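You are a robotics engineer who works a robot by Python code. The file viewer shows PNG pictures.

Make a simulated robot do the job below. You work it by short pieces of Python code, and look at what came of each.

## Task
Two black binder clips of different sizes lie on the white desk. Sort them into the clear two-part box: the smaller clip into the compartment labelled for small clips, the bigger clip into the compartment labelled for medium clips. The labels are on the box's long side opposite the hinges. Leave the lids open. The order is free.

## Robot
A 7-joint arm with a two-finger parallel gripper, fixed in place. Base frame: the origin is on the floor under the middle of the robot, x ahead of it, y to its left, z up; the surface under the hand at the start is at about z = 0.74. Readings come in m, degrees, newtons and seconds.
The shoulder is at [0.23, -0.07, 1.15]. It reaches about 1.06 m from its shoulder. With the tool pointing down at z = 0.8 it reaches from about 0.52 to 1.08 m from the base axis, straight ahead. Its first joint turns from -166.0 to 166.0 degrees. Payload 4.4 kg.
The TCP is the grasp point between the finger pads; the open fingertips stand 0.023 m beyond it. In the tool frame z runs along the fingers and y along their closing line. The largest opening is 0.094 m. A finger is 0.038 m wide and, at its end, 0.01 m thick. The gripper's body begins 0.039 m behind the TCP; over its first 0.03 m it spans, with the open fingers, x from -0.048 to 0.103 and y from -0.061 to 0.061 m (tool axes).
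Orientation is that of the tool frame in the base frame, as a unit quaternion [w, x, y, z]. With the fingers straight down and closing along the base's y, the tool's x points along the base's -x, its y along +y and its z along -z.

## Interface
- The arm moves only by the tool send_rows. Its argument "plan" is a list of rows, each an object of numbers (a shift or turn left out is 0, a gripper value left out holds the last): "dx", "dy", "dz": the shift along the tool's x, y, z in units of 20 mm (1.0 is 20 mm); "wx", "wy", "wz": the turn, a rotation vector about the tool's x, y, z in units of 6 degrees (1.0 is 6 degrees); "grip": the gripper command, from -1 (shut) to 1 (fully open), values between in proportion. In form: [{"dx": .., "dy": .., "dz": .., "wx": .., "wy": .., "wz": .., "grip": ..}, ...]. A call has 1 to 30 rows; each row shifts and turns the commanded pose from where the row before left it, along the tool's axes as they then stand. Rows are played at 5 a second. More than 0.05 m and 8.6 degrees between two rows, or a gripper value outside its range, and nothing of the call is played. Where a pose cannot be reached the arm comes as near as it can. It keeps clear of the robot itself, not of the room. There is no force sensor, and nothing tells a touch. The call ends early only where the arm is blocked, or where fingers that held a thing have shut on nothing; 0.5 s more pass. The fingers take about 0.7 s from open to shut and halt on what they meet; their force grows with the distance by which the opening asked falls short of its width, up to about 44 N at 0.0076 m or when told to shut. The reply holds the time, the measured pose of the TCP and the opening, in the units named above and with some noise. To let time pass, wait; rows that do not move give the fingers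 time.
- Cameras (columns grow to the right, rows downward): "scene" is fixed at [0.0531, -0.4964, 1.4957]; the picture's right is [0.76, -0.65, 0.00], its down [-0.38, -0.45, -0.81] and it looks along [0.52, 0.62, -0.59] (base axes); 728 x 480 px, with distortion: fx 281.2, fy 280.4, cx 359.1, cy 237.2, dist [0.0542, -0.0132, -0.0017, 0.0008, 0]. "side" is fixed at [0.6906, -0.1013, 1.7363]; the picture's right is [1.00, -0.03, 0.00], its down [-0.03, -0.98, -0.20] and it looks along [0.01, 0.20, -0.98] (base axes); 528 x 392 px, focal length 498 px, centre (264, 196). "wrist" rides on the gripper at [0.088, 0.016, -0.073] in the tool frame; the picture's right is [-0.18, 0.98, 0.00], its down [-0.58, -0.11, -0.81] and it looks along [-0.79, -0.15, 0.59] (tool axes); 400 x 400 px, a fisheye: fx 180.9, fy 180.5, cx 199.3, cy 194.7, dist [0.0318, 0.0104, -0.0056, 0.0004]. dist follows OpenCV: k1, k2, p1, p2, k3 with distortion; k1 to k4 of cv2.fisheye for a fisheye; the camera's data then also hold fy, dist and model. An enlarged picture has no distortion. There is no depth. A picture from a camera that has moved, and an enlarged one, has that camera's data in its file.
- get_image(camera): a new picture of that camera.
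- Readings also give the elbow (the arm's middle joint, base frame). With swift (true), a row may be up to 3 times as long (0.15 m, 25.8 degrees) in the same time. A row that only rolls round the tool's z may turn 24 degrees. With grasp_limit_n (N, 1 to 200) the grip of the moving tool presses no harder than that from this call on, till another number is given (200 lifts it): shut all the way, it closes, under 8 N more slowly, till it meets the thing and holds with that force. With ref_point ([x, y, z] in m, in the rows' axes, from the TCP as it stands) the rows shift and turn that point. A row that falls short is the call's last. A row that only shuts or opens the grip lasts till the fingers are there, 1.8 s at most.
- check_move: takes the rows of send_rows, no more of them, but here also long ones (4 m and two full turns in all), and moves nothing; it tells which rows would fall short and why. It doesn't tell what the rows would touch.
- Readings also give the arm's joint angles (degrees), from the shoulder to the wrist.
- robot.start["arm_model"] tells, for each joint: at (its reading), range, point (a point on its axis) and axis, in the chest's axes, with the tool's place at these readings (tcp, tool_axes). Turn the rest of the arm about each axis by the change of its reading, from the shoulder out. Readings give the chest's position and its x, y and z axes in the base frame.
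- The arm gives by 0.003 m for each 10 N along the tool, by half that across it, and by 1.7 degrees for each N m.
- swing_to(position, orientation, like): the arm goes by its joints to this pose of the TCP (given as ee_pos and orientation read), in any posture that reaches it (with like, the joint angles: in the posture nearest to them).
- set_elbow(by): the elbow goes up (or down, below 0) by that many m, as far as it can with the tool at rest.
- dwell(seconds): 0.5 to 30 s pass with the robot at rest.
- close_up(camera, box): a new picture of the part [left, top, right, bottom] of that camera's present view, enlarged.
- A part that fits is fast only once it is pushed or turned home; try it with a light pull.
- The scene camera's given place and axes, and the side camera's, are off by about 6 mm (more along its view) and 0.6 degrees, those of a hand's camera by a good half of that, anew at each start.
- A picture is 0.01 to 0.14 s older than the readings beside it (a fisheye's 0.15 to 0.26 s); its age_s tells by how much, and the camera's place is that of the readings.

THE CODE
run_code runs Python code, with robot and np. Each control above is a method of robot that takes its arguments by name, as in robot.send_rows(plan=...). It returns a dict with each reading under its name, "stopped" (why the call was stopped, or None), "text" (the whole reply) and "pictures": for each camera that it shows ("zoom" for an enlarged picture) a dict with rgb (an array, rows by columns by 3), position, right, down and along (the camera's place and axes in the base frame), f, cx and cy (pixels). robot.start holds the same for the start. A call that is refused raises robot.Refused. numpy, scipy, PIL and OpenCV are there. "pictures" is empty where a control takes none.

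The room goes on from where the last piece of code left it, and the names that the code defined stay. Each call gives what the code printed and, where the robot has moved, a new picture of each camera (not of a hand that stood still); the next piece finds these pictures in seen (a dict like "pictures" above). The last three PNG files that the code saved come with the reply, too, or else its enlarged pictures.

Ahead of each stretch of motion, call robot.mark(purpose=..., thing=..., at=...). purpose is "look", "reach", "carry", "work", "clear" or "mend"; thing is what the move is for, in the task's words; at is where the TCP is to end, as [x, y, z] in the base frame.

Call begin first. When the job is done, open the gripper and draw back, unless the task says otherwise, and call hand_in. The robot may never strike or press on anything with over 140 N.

Request:
begin()

```text
The code runs in /workdir/runs/start0.
clock: 0.0
ee_pos: [0.7228, 0.243, 1.1081]
orientation: [-0.001, 0.0, 1.0, 0.002]
gripper_width: 0.0937
joint angles: [-33.5, 28.0, -1.2, 105.9, 0.8, 46.1, 31.8]
elbow: [0.4428, 0.0699, 1.5407]
chest position: [0.2316, 0.0007, 1.1489]
chest axes: [[1.0, 0.0, -0.0013], [0.0, 1.0, -0.0003], [0.0013, 0.0003, 1.0]]
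at 0 s; pictures: scene, wrist, side
```

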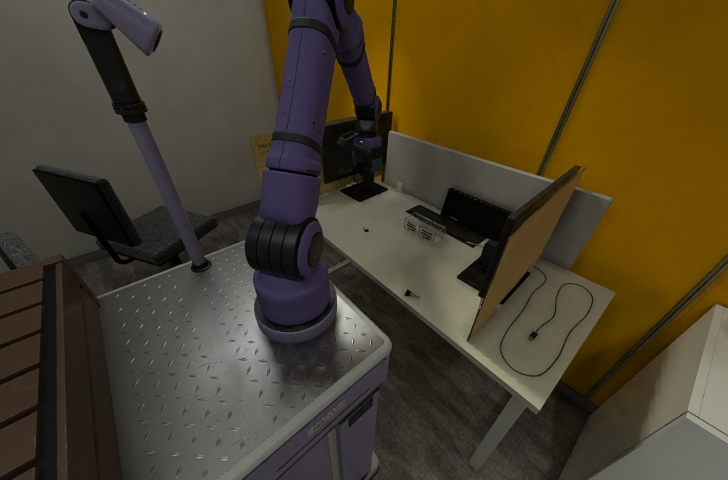

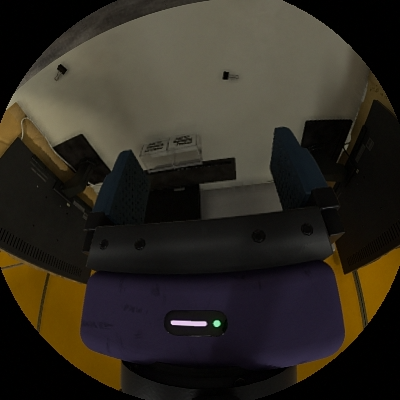

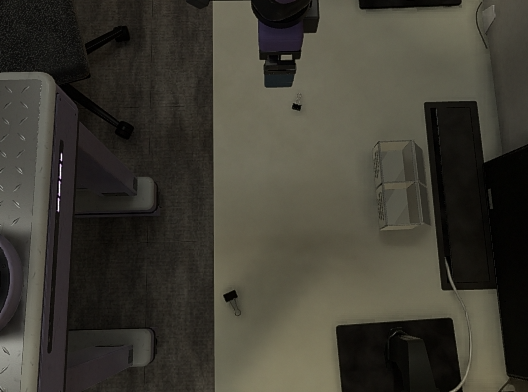

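```python
import numpy as np, cv2
from PIL import Image
print(robot.start.keys())
print(robot.start['arm_model'])
for k,p in robot.start['pictures'].items():
    print(k,{a:b for a,b in p.items() if a!='rgb'})
def cu(cam,box,name):
    r=robot.close_up(camera=cam,box=box)
    p=r['pictures']['zoom']
    Image.fromarray(p['rgb']).save(name+'.png')
    print(name,p['rgb'].shape,{a:b for a,b in p.items() if a!='rgb'})
    return p
zs=cu('side',[268,72,328,132],'zs')
zb=cu('side',[203,272,263,332],'zb')
zx=cu('side',[345,130,455,240],'zx')
```

```text
dict_keys(['stopped', 'text', 'clock', 'ee_pos', 'orientation', 'gripper_width', 'joint angles', 'elbow', 'chest position', 'chest axes', 'pictures', 'arm_model'])
{'at': [-33.46, 27.96, -1.24, 105.92, 0.78, 46.09, 31.82], 'range': [[-164.0, 164.0], [-84.0, 118.0], [-147.0, 147.0], [2.0, 147.0], [-164.0, 164.0], [-115.0, 115.0], [-172.0, 172.0]], 'point': [[-0.0013, -0.0703, -0.1594], [-0.0015, -0.0703, 0.0006], [0.053, -0.0342, 0.1243], [0.2117, 0.0698, 0.3933], [0.3172, 0.1359, 0.3319], [0.4898, 0.2427, 0.1372], [0.4899, 0.2428, 0.0672]], 'axis': [[0.0013, 0.0003, -1.0], [-0.5513, 0.8343, -0.0005], [0.3899, 0.2582, 0.8839], [-0.5352, 0.8446, -0.0107], [0.6136, 0.3801, -0.6921], [-0.5272, 0.8497, -0.0008], [0.0021, 0.0004, -1.0]], 'slides': [False, False, False, False, False, False, False], 'tcp': [0.4902, 0.2428, -0.0398], 'tool_axes': [[-1.0, 0.0001, -0.0021], [0.0001, 1.0, 0.0004], [0.0021, 0.0004, -1.0]]}
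scene {'position': array([ 0.0531, -0.4964,  1.4957]), 'right': array([ 0.7641, -0.645 ,  0.    ]), 'down': array([-0.3786, -0.4485, -0.8097]), 'along': array([ 0.5223,  0.6187, -0.5869]), 'f': 281.2, 'cx': 359.1, 'cy': 237.2, 'fy': 280.4, 'dist': array([ 0.0542, -0.0132, -0.0017,  0.0008,  0.    ]), 'model': 'radial', 'age_s': 0.115}
wrist {'position': array([0.636 , 0.2591, 1.1793]), 'right': array([ 1.841e-01,  9.829e-01, -1.000e-04]), 'down': array([ 0.5814, -0.1089,  0.8063]), 'along': array([ 0.7925, -0.1485, -0.5915]), 'f': 180.9, 'cx': 199.3, 'cy': 194.7, 'fy': 180.5, 'dist': array([ 0.0318,  0.0104, -0.0056,  0.0004]), 'model': 'fisheye', 'age_s': 0.253}
side {'position': array([ 0.6906, -0.1013,  1.7363]), 'right': array([ 0.9997, -0.0264,  0.    ]), 'down': array([-0.0259, -0.9789, -0.2025]), 'along': array([ 0.0054,  0.2025, -0.9793]), 'f': 498.3, 'cx': 264.0, 'cy': 196.0, 'age_s': 0.116}
zs (392, 528, 3) {'position': array([ 0.6906, -0.1013,  1.7363]), 'right': array([ 0.9997, -0.0264,  0.    ]), 'down': array([-0.0259, -0.9789, -0.2025]), 'along': array([ 0.0054,  0.2025, -0.9793]), 'f': 3255.4, 'cx': 41.9, 'cy': 810.1, 'age_s': 0.116}
zb (392, 528, 3) {'position': array([ 0.6906, -0.1013,  1.7363]), 'right': array([ 0.9997, -0.0264,  0.    ]), 'down': array([-0.0259, -0.9789, -0.2025]), 'along': array([ 0.0054,  0.2025, -0.9793]), 'f': 3255.4, 'cx': 466.5, 'cy': -496.5, 'age_s': 0.116}
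zx (392, 528, 3) {'position': array([ 0.6906, -0.1013,  1.7363]), 'right': array([ 0.9997, -0.0264,  0.    ]), 'down': array([-0.0259, -0.9789, -0.2025]), 'along': array([ 0.0054,  0.2025, -0.9793]), 'f': 1775.7, 'cx': -220.7, 'cy': 235.2, 'age_s': 0.116}
at 0 s; pictures: zs.png, zb.png, zx.png
```

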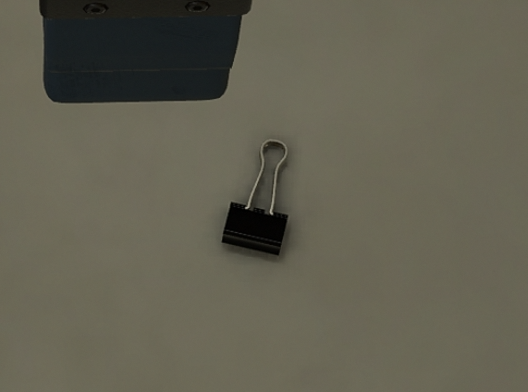

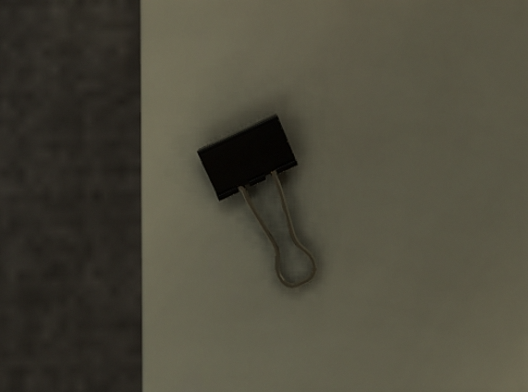

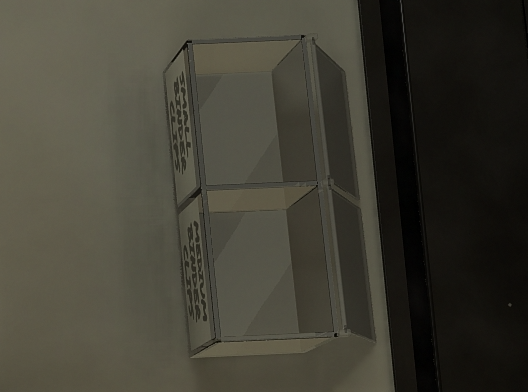

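```python
cx_=cu('scene',[395,195,465,255],'cx')
wx_=cu('wrist',[130,115,210,195],'wx')
ws_=cu('wrist',[200,45,260,105],'ws')
```

```text
cx (479, 728, 3) {'position': array([ 0.0531, -0.4964,  1.4957]), 'right': array([ 0.7641, -0.645 ,  0.    ]), 'down': array([-0.3786, -0.4485, -0.8097]), 'along': array([ 0.5223,  0.6187, -0.5869]), 'f': 2244.2, 'cx': -198.1, 'cy': 336.7, 'age_s': 0.115}
wx (400, 400, 3) {'position': array([0.636 , 0.2591, 1.1793]), 'right': array([ 1.841e-01,  9.829e-01, -1.000e-04]), 'down': array([ 0.5814, -0.1089,  0.8063]), 'along': array([ 0.7925, -0.1485, -0.5915]), 'f': 808.8, 'cx': 347.2, 'cy': 398.2, 'age_s': 0.253}
ws (400, 400, 3) {'position': array([0.636 , 0.2591, 1.1793]), 'right': array([ 1.841e-01,  9.829e-01, -1.000e-04]), 'down': array([ 0.5814, -0.1089,  0.8063]), 'along': array([ 0.7925, -0.1485, -0.5915]), 'f': 710.6, 'cx': 40.3, 'cy': 781.2, 'age_s': 0.253}
at 0 s; pictures: cx.png, wx.png, ws.png
```

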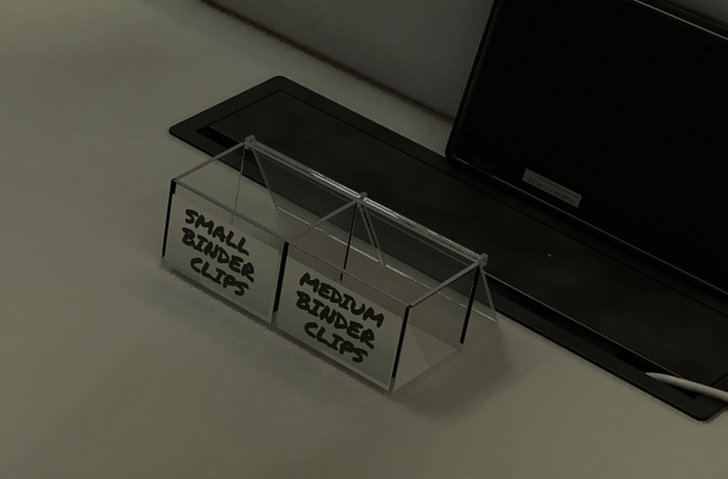

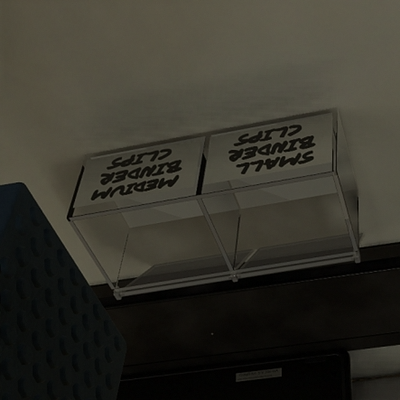

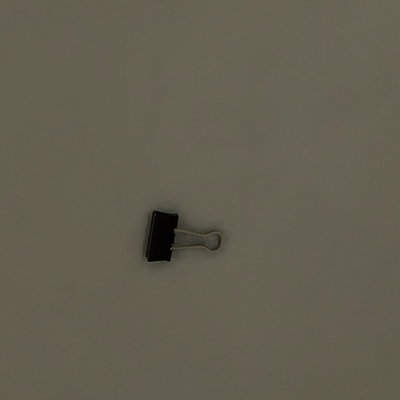

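```python
cs_=cu('scene',[346,215,386,245],'cs')
cb_=cu('scene',[391,279,431,309],'cb')
wb_=cu('wrist',[35,45,85,95],'wb')
```

```text
cs (479, 728, 3) {'position': array([ 0.0531, -0.4964,  1.4957]), 'right': array([ 0.7641, -0.645 ,  0.    ]), 'down': array([-0.3786, -0.4485, -0.8097]), 'along': array([ 0.5223,  0.6187, -0.5869]), 'f': 4476.6, 'cx': 253.6, 'cy': 354.1, 'age_s': 0.115}
cb (479, 728, 3) {'position': array([ 0.0531, -0.4964,  1.4957]), 'right': array([ 0.7641, -0.645 ,  0.    ]), 'down': array([-0.3786, -0.4485, -0.8097]), 'along': array([ 0.5223,  0.6187, -0.5869]), 'f': 4488.4, 'cx': -460.7, 'cy': -667.4, 'age_s': 0.115}
wb (400, 400, 3) {'position': array([0.636 , 0.2591, 1.1793]), 'right': array([ 1.841e-01,  9.829e-01, -1.000e-04]), 'down': array([ 0.5814, -0.1089,  0.8063]), 'along': array([ 0.7925, -0.1485, -0.5915]), 'f': 277.8, 'cx': 595.4, 'cy': 595.4, 'age_s': 0.253}
at 0 s; pictures: cs.png, cb.png, wb.png
```

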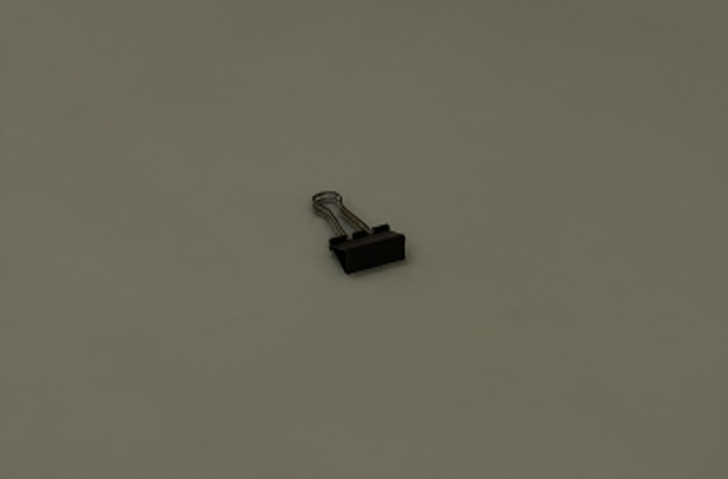

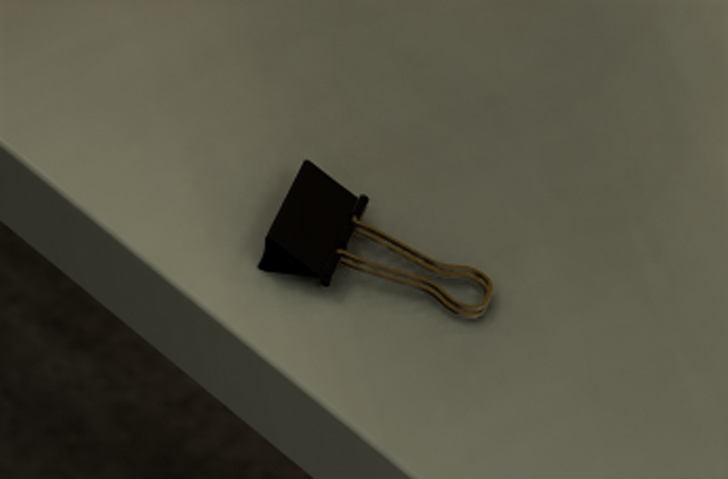

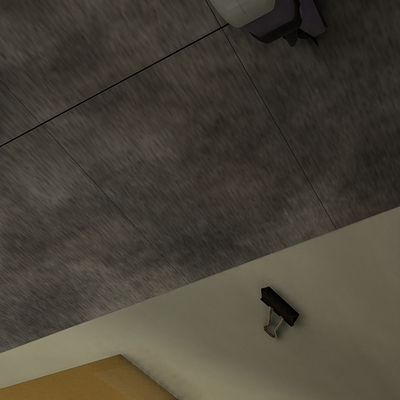

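```python
np.set_printoptions(precision=4,suppress=True)
def ray(p,u,v):
    d=p['along']+p['right']*(u-p['cx'])/p['f']+p['down']*(v-p['cy'])/p.get('fy',p['f'])
    return np.array(p['position']),d/np.linalg.norm(d)
def onz(p,u,v,z):
    o,d=ray(p,u,v); return o+d*(z-o[2])/d[2]
def tri(*obs):
    A=np.zeros((3,3));b=np.zeros(3);rs=[ray(*o) for o in obs]
    for o,d in rs:
        M=np.eye(3)-np.outer(d,d);A+=M;b+=M@o
    x=np.linalg.solve(A,b)
    return x,np.array([np.linalg.norm(np.cross(x-o,d)) for o,d in rs])
def proj(p,X):
    d=np.array(X)-p['position'];z=d@p['along']
    return np.array([p['cx']+p['f']*(d@p['right'])/z,p['cy']+p['f']*(d@p['down'])/z])
B={'F+':[(189,41),(174,180),(335,173)],'B+':[(304,38),(247,142),(357,252)],'Fm':[(203,188),(287,241),(198,196)],'Bm':[(320,184),(360,200),(234,272)],'F-':[(218,340),(410,306),(69,218)],'B-':[(335,335),(480,262),(116,290)],
'F+b':[(164,73),(162,264),(336,108)],'F-b':[(191,357),(391,393),(83,156)]}
for k,v in B.items():
    print(k,*tri((zx,*v[0]),(cx_,*v[1]),(wx_,*v[2])),tri((zx,*v[0]),(wx_,*v[2]))[0])
print('small')
for v in [[(231,202),(330,241),(178,214)],[(289,214),(388,227),(170,262)],[(224,233),(346,250),(153,210)],[(282,244),(404,235),(146,260)],[(275,140),(324,192),(221,241)]]:
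    print(*tri((zs,*v[0]),(cs_,*v[1]),(ws_,*v[2])),onz(zs,*v[0],0.745),onz(ws_,*v[2],0.745),onz(cs_,*v[1],0.745))
print('big')
for v in [[(197,151),(266,238)],[(276,114),(306,160)],[(219,200),(325,284)],[(298,164),(365,197)],[(299,287),(492,298)]]:
    print(*tri((zb,*v[0]),(cb_,*v[1])),onz(zb,*v[0],0.745),onz(cb_,*v[1],0.745))
```

```text
F+ [0.9197 0.197  0.8131] [0.0056 0.0039 0.0027] [0.9252 0.1965 0.8015]
B+ [0.9829 0.1978 0.8123] [0.006  0.0045 0.0038] [0.9893 0.1975 0.7995]
Fm [0.9222 0.1157 0.8113] [0.0059 0.0041 0.0029] [0.9272 0.1136 0.8003]
Bm [0.986  0.1169 0.8104] [0.0062 0.0043 0.0037] [0.9916 0.1151 0.7992]
F- [0.9248 0.0341 0.81  ] [0.0062 0.0043 0.0031] [0.9294 0.0305 0.7994]
B- [0.9874 0.0356 0.8097] [0.0066 0.0043 0.0036] [0.9927 0.0324 0.7993]
F+b [0.918  0.1971 0.7555] [0.0063 0.0043 0.0032] [0.9245 0.1967 0.74  ]
F-b [0.9223 0.033  0.7543] [0.0065 0.0046 0.0029] [0.9277 0.029  0.7418]
small
[0.7594 0.3012 0.7616] [0.0051 0.0037 0.0015] [0.7625 0.3028 0.745 ] [0.764  0.3044 0.745 ] [0.7753 0.324  0.745 ]
[0.7781 0.2969 0.7607] [0.0049 0.0037 0.0014] [0.7811 0.2982 0.745 ] [0.7836 0.2997 0.745 ] [0.7933 0.3184 0.745 ]
[0.7555 0.2893 0.7659] [0.0058 0.0042 0.0019] [0.7599 0.2923 0.745 ] [0.7601 0.2924 0.745 ] [0.7758 0.3174 0.745 ]
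[0.7742 0.2851 0.7654] [0.0054 0.0042 0.0013] [0.7784 0.288  0.745 ] [0.7805 0.2876 0.745 ] [0.7941 0.3122 0.745 ]
[0.7743 0.3215 0.7619] [0.0049 0.0034 0.0016] [0.7776 0.3238 0.745 ] [0.7793 0.3255 0.745 ] [0.7909 0.3448 0.745 ]
big
[ 0.6096 -0.088   0.7659] [0.0045 0.0045] [ 0.6104 -0.0916  0.745 ] [ 0.6231 -0.0723  0.745 ]
[ 0.633  -0.0782  0.7663] [0.0043 0.0043] [ 0.6341 -0.0814  0.745 ] [ 0.6476 -0.0621  0.745 ]
[ 0.615  -0.1018  0.7589] [0.0051 0.0051] [ 0.6168 -0.1061  0.745 ] [ 0.623  -0.0899  0.745 ]
[ 0.6386 -0.0921  0.7618] [0.0051 0.0051] [ 0.6405 -0.0962  0.745 ] [ 0.6493 -0.0784  0.745 ]
[ 0.6385 -0.1277  0.7599] [0.0045 0.0045] [ 0.6402 -0.1319  0.745 ] [ 0.6479 -0.1163  0.745 ]
at 0 s; pictures: none, as the robot has not moved
```

```python
def cub(cam,box,name,g=0.55,s=1):
    r=robot.close_up(camera=cam,box=box)
    p=r['pictures']['zoom']
    im=(255*(p['rgb']/255.)**g).astype(np.uint8)
    if s!=1: im=cv2.resize(im,None,fx=s,fy=s,interpolation=cv2.INTER_CUBIC)
    Image.fromarray(im).save(name+'.png')
    return p
g1=cub('scene',[330,105,410,185],'g1')
g2=cub('side',[230,0,340,100],'g2')
w=robot.get_image(camera='wrist')['pictures']['wrist']
Image.fromarray(cv2.resize((255*(w['rgb']/255.)**0.55).astype(np.uint8),None,fx=2.5,fy=2.5,interpolation=cv2.INTER_CUBIC)).save('g3.png')
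```

```text
at 0 s; pictures: g1.png, g2.png, g3.png
```

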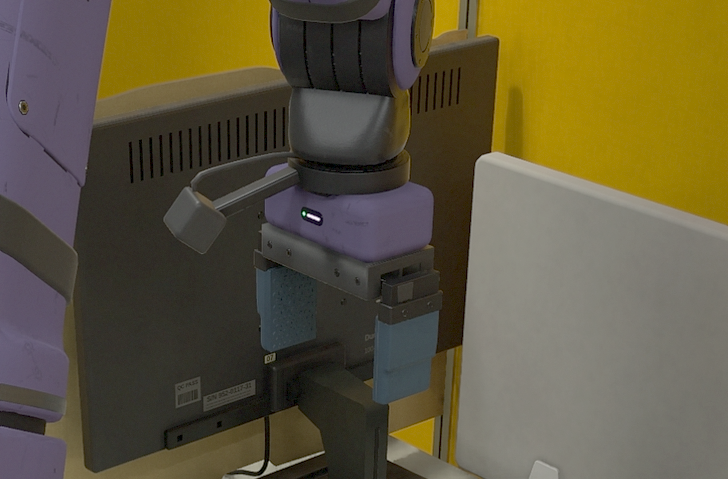

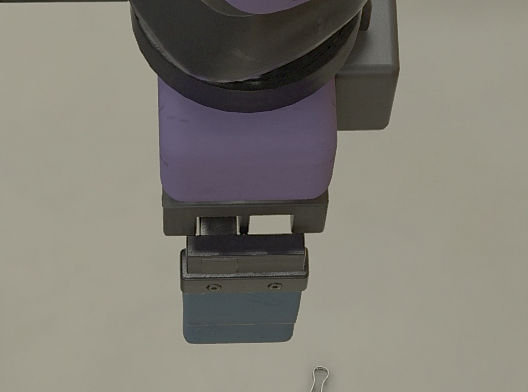

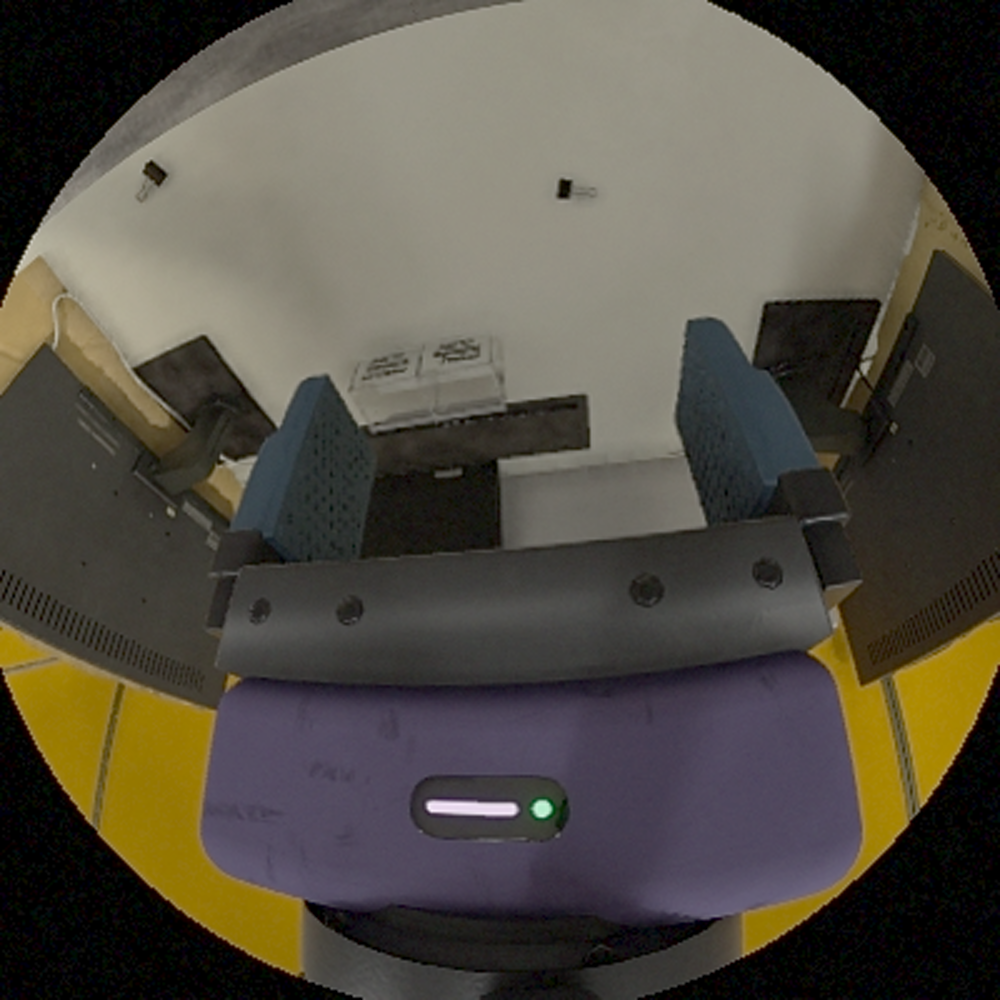

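```python
from scipy.spatial.transform import Rotation as Rot, Slerp
from scipy.interpolate import CubicSpline
def Rq(q): return Rot.from_quat([q[1],q[2],q[3],q[0]])
R0=Rot.from_matrix(np.diag([-1.,1,-1]))
def Ryaw(t): return Rot.from_euler('z',t,degrees=True)*R0
cmd={'p':np.array(robot.start['ee_pos']),'R':Rq(robot.start['orientation']),'g':1.0}
def gw(w): return 2*w/0.094-1
def bez(P,s):
    P=[np.array(p,float) for p in P]
    while len(P)>1: P=[(1-s)*a+s*b for a,b in zip(P[:-1],P[1:])]
    return P[0]
def sm(t): 
    t=np.clip(t,0,1); return 0.5-0.5*np.cos(np.pi*t)
def mk(ctrl,R1,n,g=None,rw=(0,1),gwin=(0,1)):
    P=[cmd['p']]+list(ctrl); sl=Slerp([0,1],Rot.concatenate([cmd['R'],R1]))
    p,R=cmd['p'],cmd['R']; rows=[]
    for i in range(1,n+1):
        t=i/n; q=bez(P,sm(t)); Rn=sl(float(sm((t-rw[0])/(rw[1]-rw[0]))))
        d=R.inv().apply(q-p)/0.02; w=(R.inv()*Rn).as_rotvec(degrees=True)/6
        row=dict(zip(['dx','dy','dz','wx','wy','wz'],map(float,list(d)+list(w))))
        if g is not None: row['grip']=float(cmd['g']+(g-cmd['g'])*np.clip((t-gwin[0])/(gwin[1]-gwin[0]),0,1))
        assert np.linalg.norm(d)<2.48 and np.linalg.norm(w)<1.42,(i,d,w)
        rows.append(row); p,R=q,Rn
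    return rows,{'p':p,'R':R,'g':cmd['g'] if g is None else g}
def go(plan,**kw):
    global last
    rows,end=plan
    last=robot.send_rows(plan=rows,**kw); cmd.update(end)
    print(last['text']); print('cmd',cmd['p'],'err',np.array(last['ee_pos'])-cmd['p'],(Rq(last['orientation'])*cmd['R'].inv()).as_rotvec(degrees=True))
    return last
T=[0.773,0.301,0.815]
pl=mk([[0.773,0.301,0.93],T],Ryaw(76.3),15,g=gw(0.045),gwin=(0,0.7))
c=robot.check_move(plan=pl[0]); print(c['text'])
```

```text
every row is in reach
at 0 s; pictures: scene, wrist, side
```

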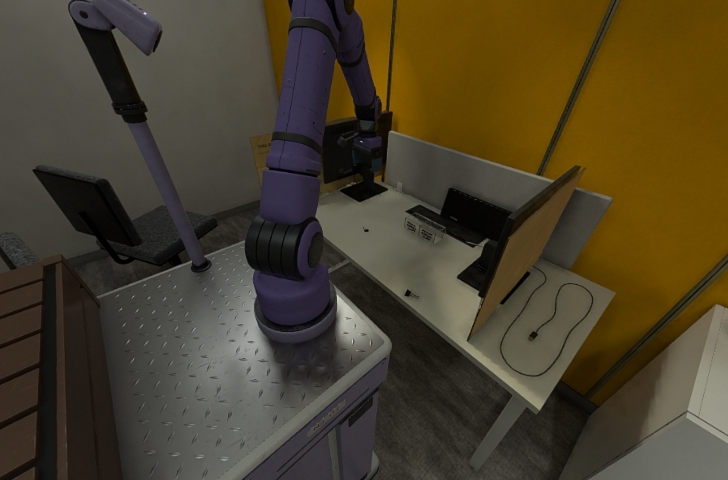

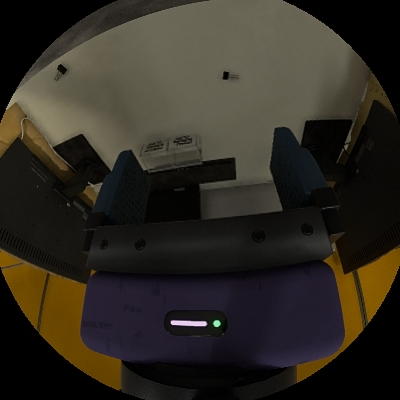

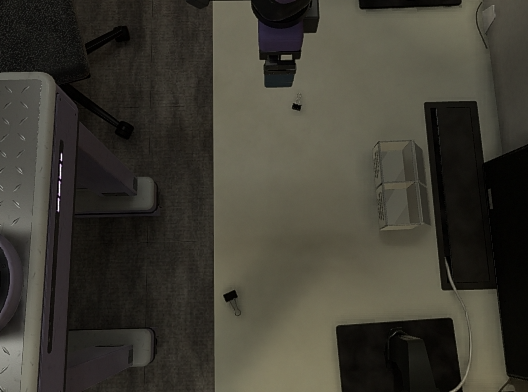

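```python
robot.mark(purpose='reach',thing='smaller binder clip',at=[0.773,0.301,0.765])
go(pl)
w=robot.get_image(camera='wrist')['pictures']['wrist']
def fproj(p,X):
    d=np.array(X)-p['position']; x,y,z=d@p['right'],d@p['down'],d@p['along']
    r=np.hypot(x,y); th=np.arctan2(r,z); k=p['dist']
    td=th*(1+k[0]*th**2+k[1]*th**4+k[2]*th**6+k[3]*th**8)
    return np.array([p['cx']+p['f']*td*x/r,p['cy']+p['fy']*td*y/r])
def wz(X,h,name,s=2):
    w=robot.get_image(camera='wrist')['pictures']['wrist']
    u,v=fproj(w,X); p=cub('wrist',[int(u-h),int(v-h),int(u+h),int(v+h)],name,s=s)
    q=dict(p); q['f']=p['f']*s; q['cx']=p['cx']*s; q['cy']=p['cy']*s
    return q
s2=wz([0.773,0.303,0.745],30,'s2')
```

```text
clock: 4.1
ee_pos: [0.7729, 0.3004, 0.8142]
orientation: [-0.001, -0.615, 0.788, -0.004]
gripper_width: 0.0444
joint angles: [-25.7, 61.6, 12.5, 91.7, -24.0, 29.4, -23.0]
elbow: [0.6133, 0.1255, 1.3387]
joints allow a turn about the tool's z of: [260.0, -180.0]
chest position: [0.2318, 0.0008, 1.1489]
chest axes: [[1.0, 0.0, -0.0015], [0.0, 1.0, -0.0004], [0.0015, 0.0004, 1.0]]
cmd [0.773 0.301 0.815] err [-0.0001 -0.0006 -0.0008] [-0.4314 -0.1931 -0.359 ]
at 4 s; pictures: scene, wrist, side, s2.png
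```

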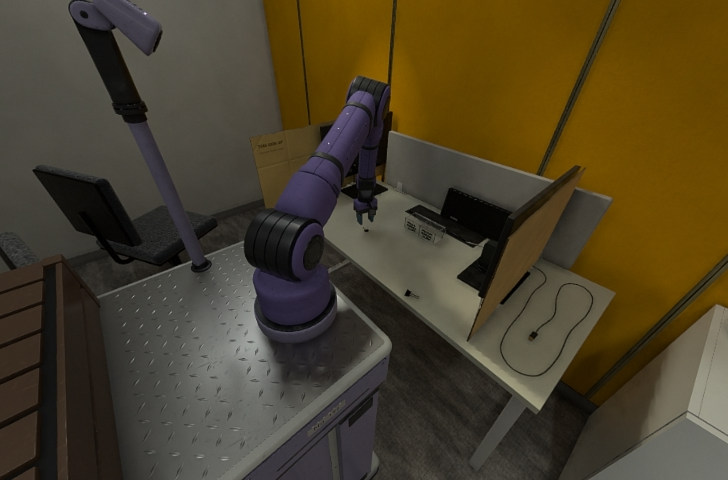

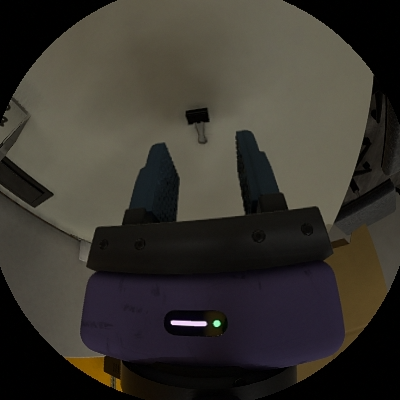

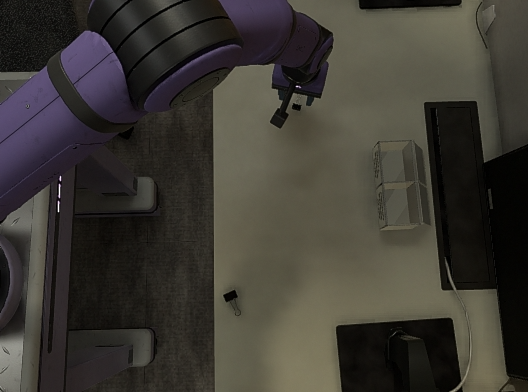

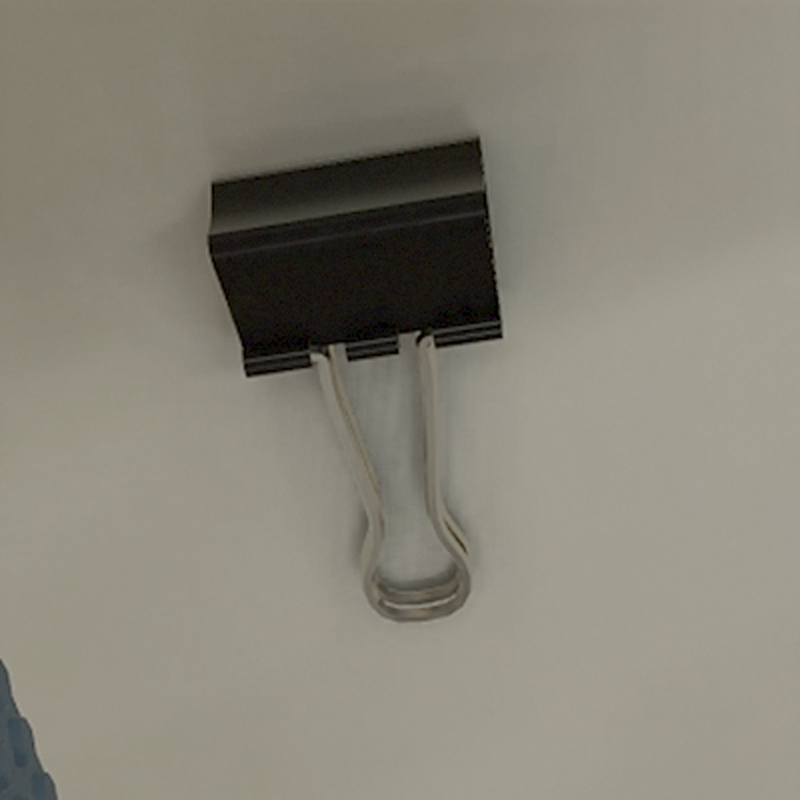

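```python
for nm,a,b,c in [('jawR',(501,328),(178,214),(231,202)),('jawL',(245,367),(170,262),(289,214)),('spineTopR',(486,205),(155,210),(224,231)),('spineTopL',(210,250),(147,260),(283,242)),('spineBotR',(479,138),(152,212),(222,243)),('spineBotL',(212,183),(145,259),(279,255)),('tip',(420,618),(221,241),(275,140))]:
    print(nm,*tri((s2,*a),(ws_,*b)),*tri((s2,*a),(zs,*c)),onz(s2,*a,0.74))
f2=cub('wrist',[135,100,275,240],'f2',s=2)
f3=cub('side',[268,62,328,122],'f3',s=2)
f4=cub('scene',[340,195,395,245],'f4')
```

```text
jawR [0.7668 0.3055 0.7317] [0.0011 0.0011] [0.7651 0.3085 0.728 ] [0.0018 0.0018] [0.7642 0.3005 0.74  ]
jawL [0.7878 0.3011 0.7293] [0.0011 0.0011] [0.7826 0.298  0.7397] [0.0024 0.0024] [0.7833 0.2954 0.74  ]
spineTopR [0.7629 0.294  0.7348] [0.0004 0.0004] [0.7619 0.2965 0.7324] [0.0018 0.0018] [0.7616 0.2913 0.74  ]
spineTopL [0.7836 0.2888 0.7343] [0.0005 0.0005] [0.7793 0.286  0.7456] [0.0024 0.0024] [0.7813 0.2861 0.74  ]
spineBotR [0.7637 0.2925 0.729 ] [0.0017 0.0017] [0.7612 0.2936 0.7286] [0.0019 0.0019] [0.7603 0.2867 0.74  ]
spineBotL [0.7846 0.2881 0.726 ] [0.0016 0.0016] [0.7777 0.2827 0.7433] [0.0022 0.0022] [0.7789 0.2818 0.74  ]
tip [0.7829 0.3273 0.733 ] [0.0004 0.0004] [0.7798 0.3259 0.737 ] [0.002 0.002] [0.7804 0.3223 0.74  ]
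at 4 s; pictures: f2.png, f3.png, f4.png
```

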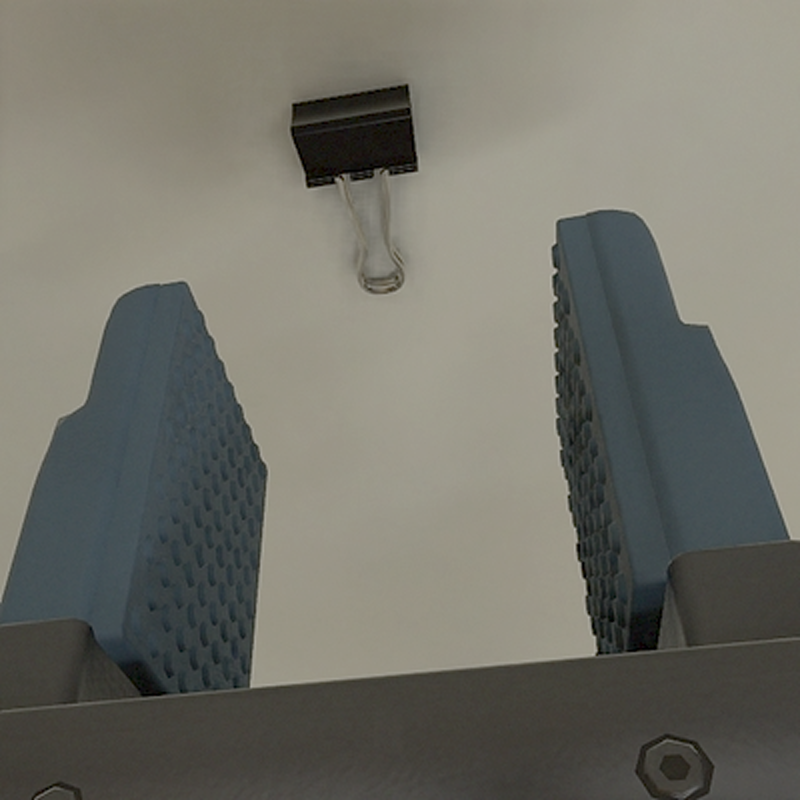

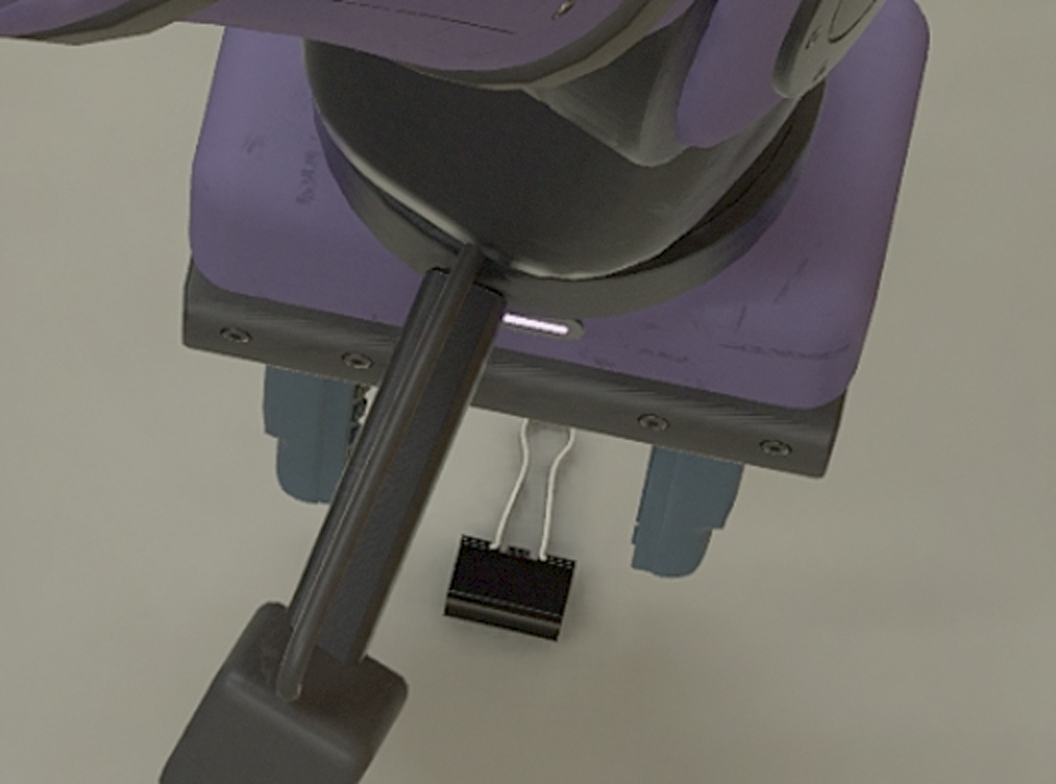

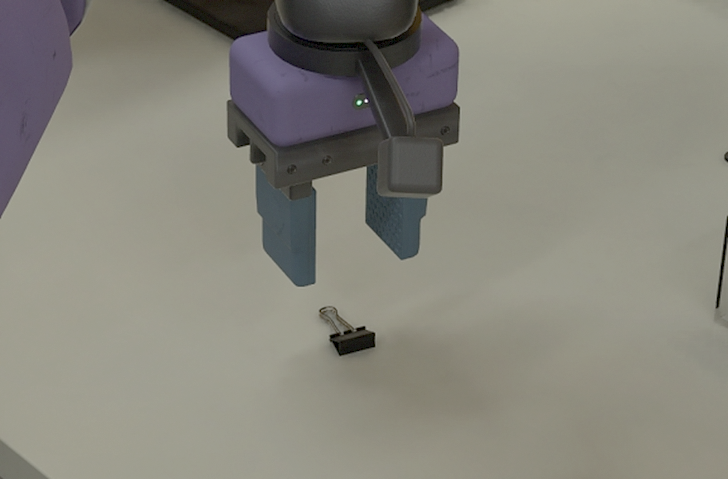

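```python
def sc(p,s):
    q=dict(p); q['f']=p['f']*s; q['cx']=p['cx']*s; q['cy']=p['cy']*s; return q
wl=sc(cub('wrist',[80,200,160,280],'wl',s=2),2)
wr=sc(cub('wrist',[245,185,340,280],'wr',s=2),2)
wbx=sc(cub('wrist',[0,90,70,215],'wbx',s=2),2)
print({a:b for a,b in wl.items() if a!='rgb'})
print({a:b for a,b in wr.items() if a!='rgb'})
print({a:b for a,b in s2.items() if a!='rgb'})
print(last['ee_pos'],last['orientation'])
```

```text
{'position': array([0.736 , 0.2188, 0.8877]), 'right': array([-0.9095,  0.4157, -0.0067]), 'down': array([0.243 , 0.5448, 0.8025]), 'along': array([ 0.3372,  0.7283, -0.5966]), 'f': 1322.0, 'cx': 1091.2, 'cy': -11.0, 'age_s': 0.228}
{'position': array([0.736 , 0.2188, 0.8877]), 'right': array([-0.9095,  0.4157, -0.0067]), 'down': array([0.243 , 0.5448, 0.8025]), 'along': array([ 0.3372,  0.7283, -0.5966]), 'f': 1018.4, 'cx': -263.2, 'cy': 110.2, 'age_s': 0.228}
{'position': array([0.736 , 0.2188, 0.8877]), 'right': array([-0.9095,  0.4157, -0.0067]), 'down': array([0.243 , 0.5448, 0.8025]), 'along': array([ 0.3372,  0.7283, -0.5966]), 'f': 2076.2, 'cx': 377.4, 'cy': 1215.6, 'age_s': 0.228}
[0.7729, 0.3004, 0.8142] [-0.001, -0.615, 0.788, -0.004]
at 4 s; pictures: wl.png, wr.png, wbx.png
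```

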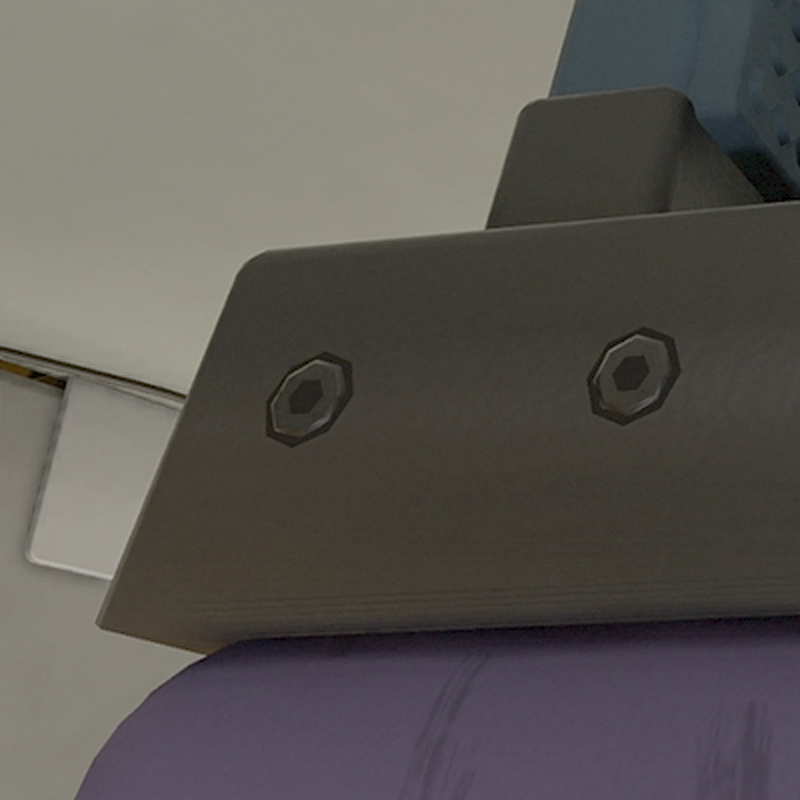

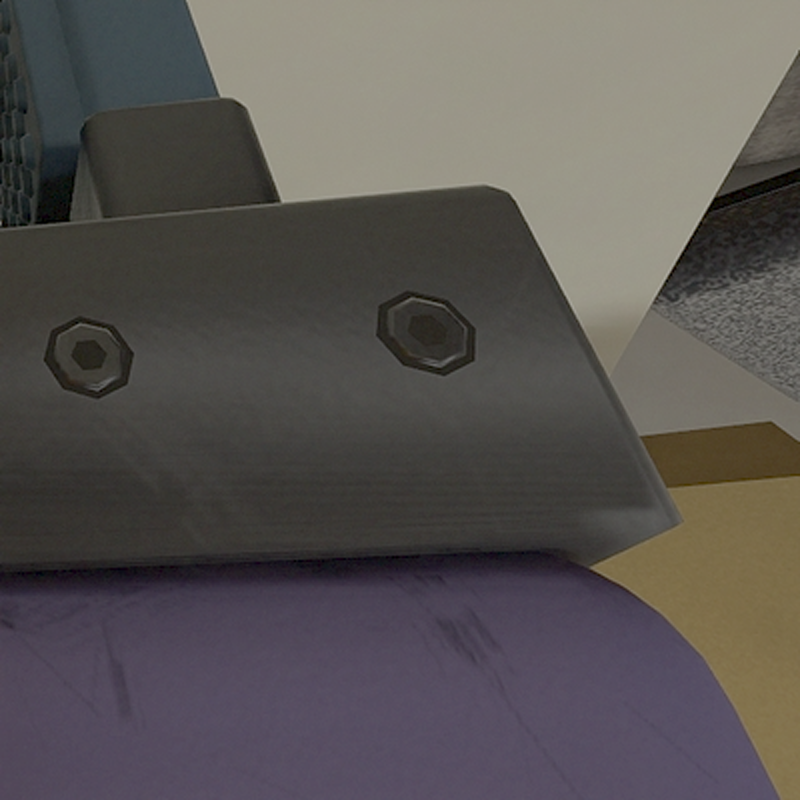

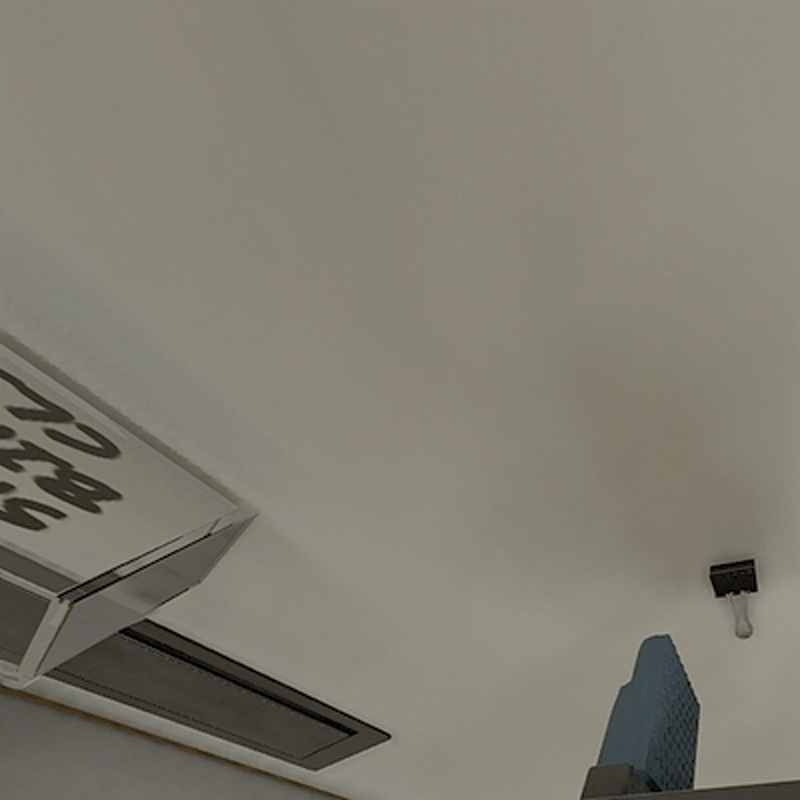

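```python
t1=sc(cub('side',[365,90,485,180],'t1',s=2),2)
t2=sc(cub('scene',[352,203,384,236],'t2',s=2),2)
t3=sc(cub('scene',[400,201,452,249],'t3',s=2),2)
```

```text
at 4 s; pictures: t1.png, t2.png, t3.png
```

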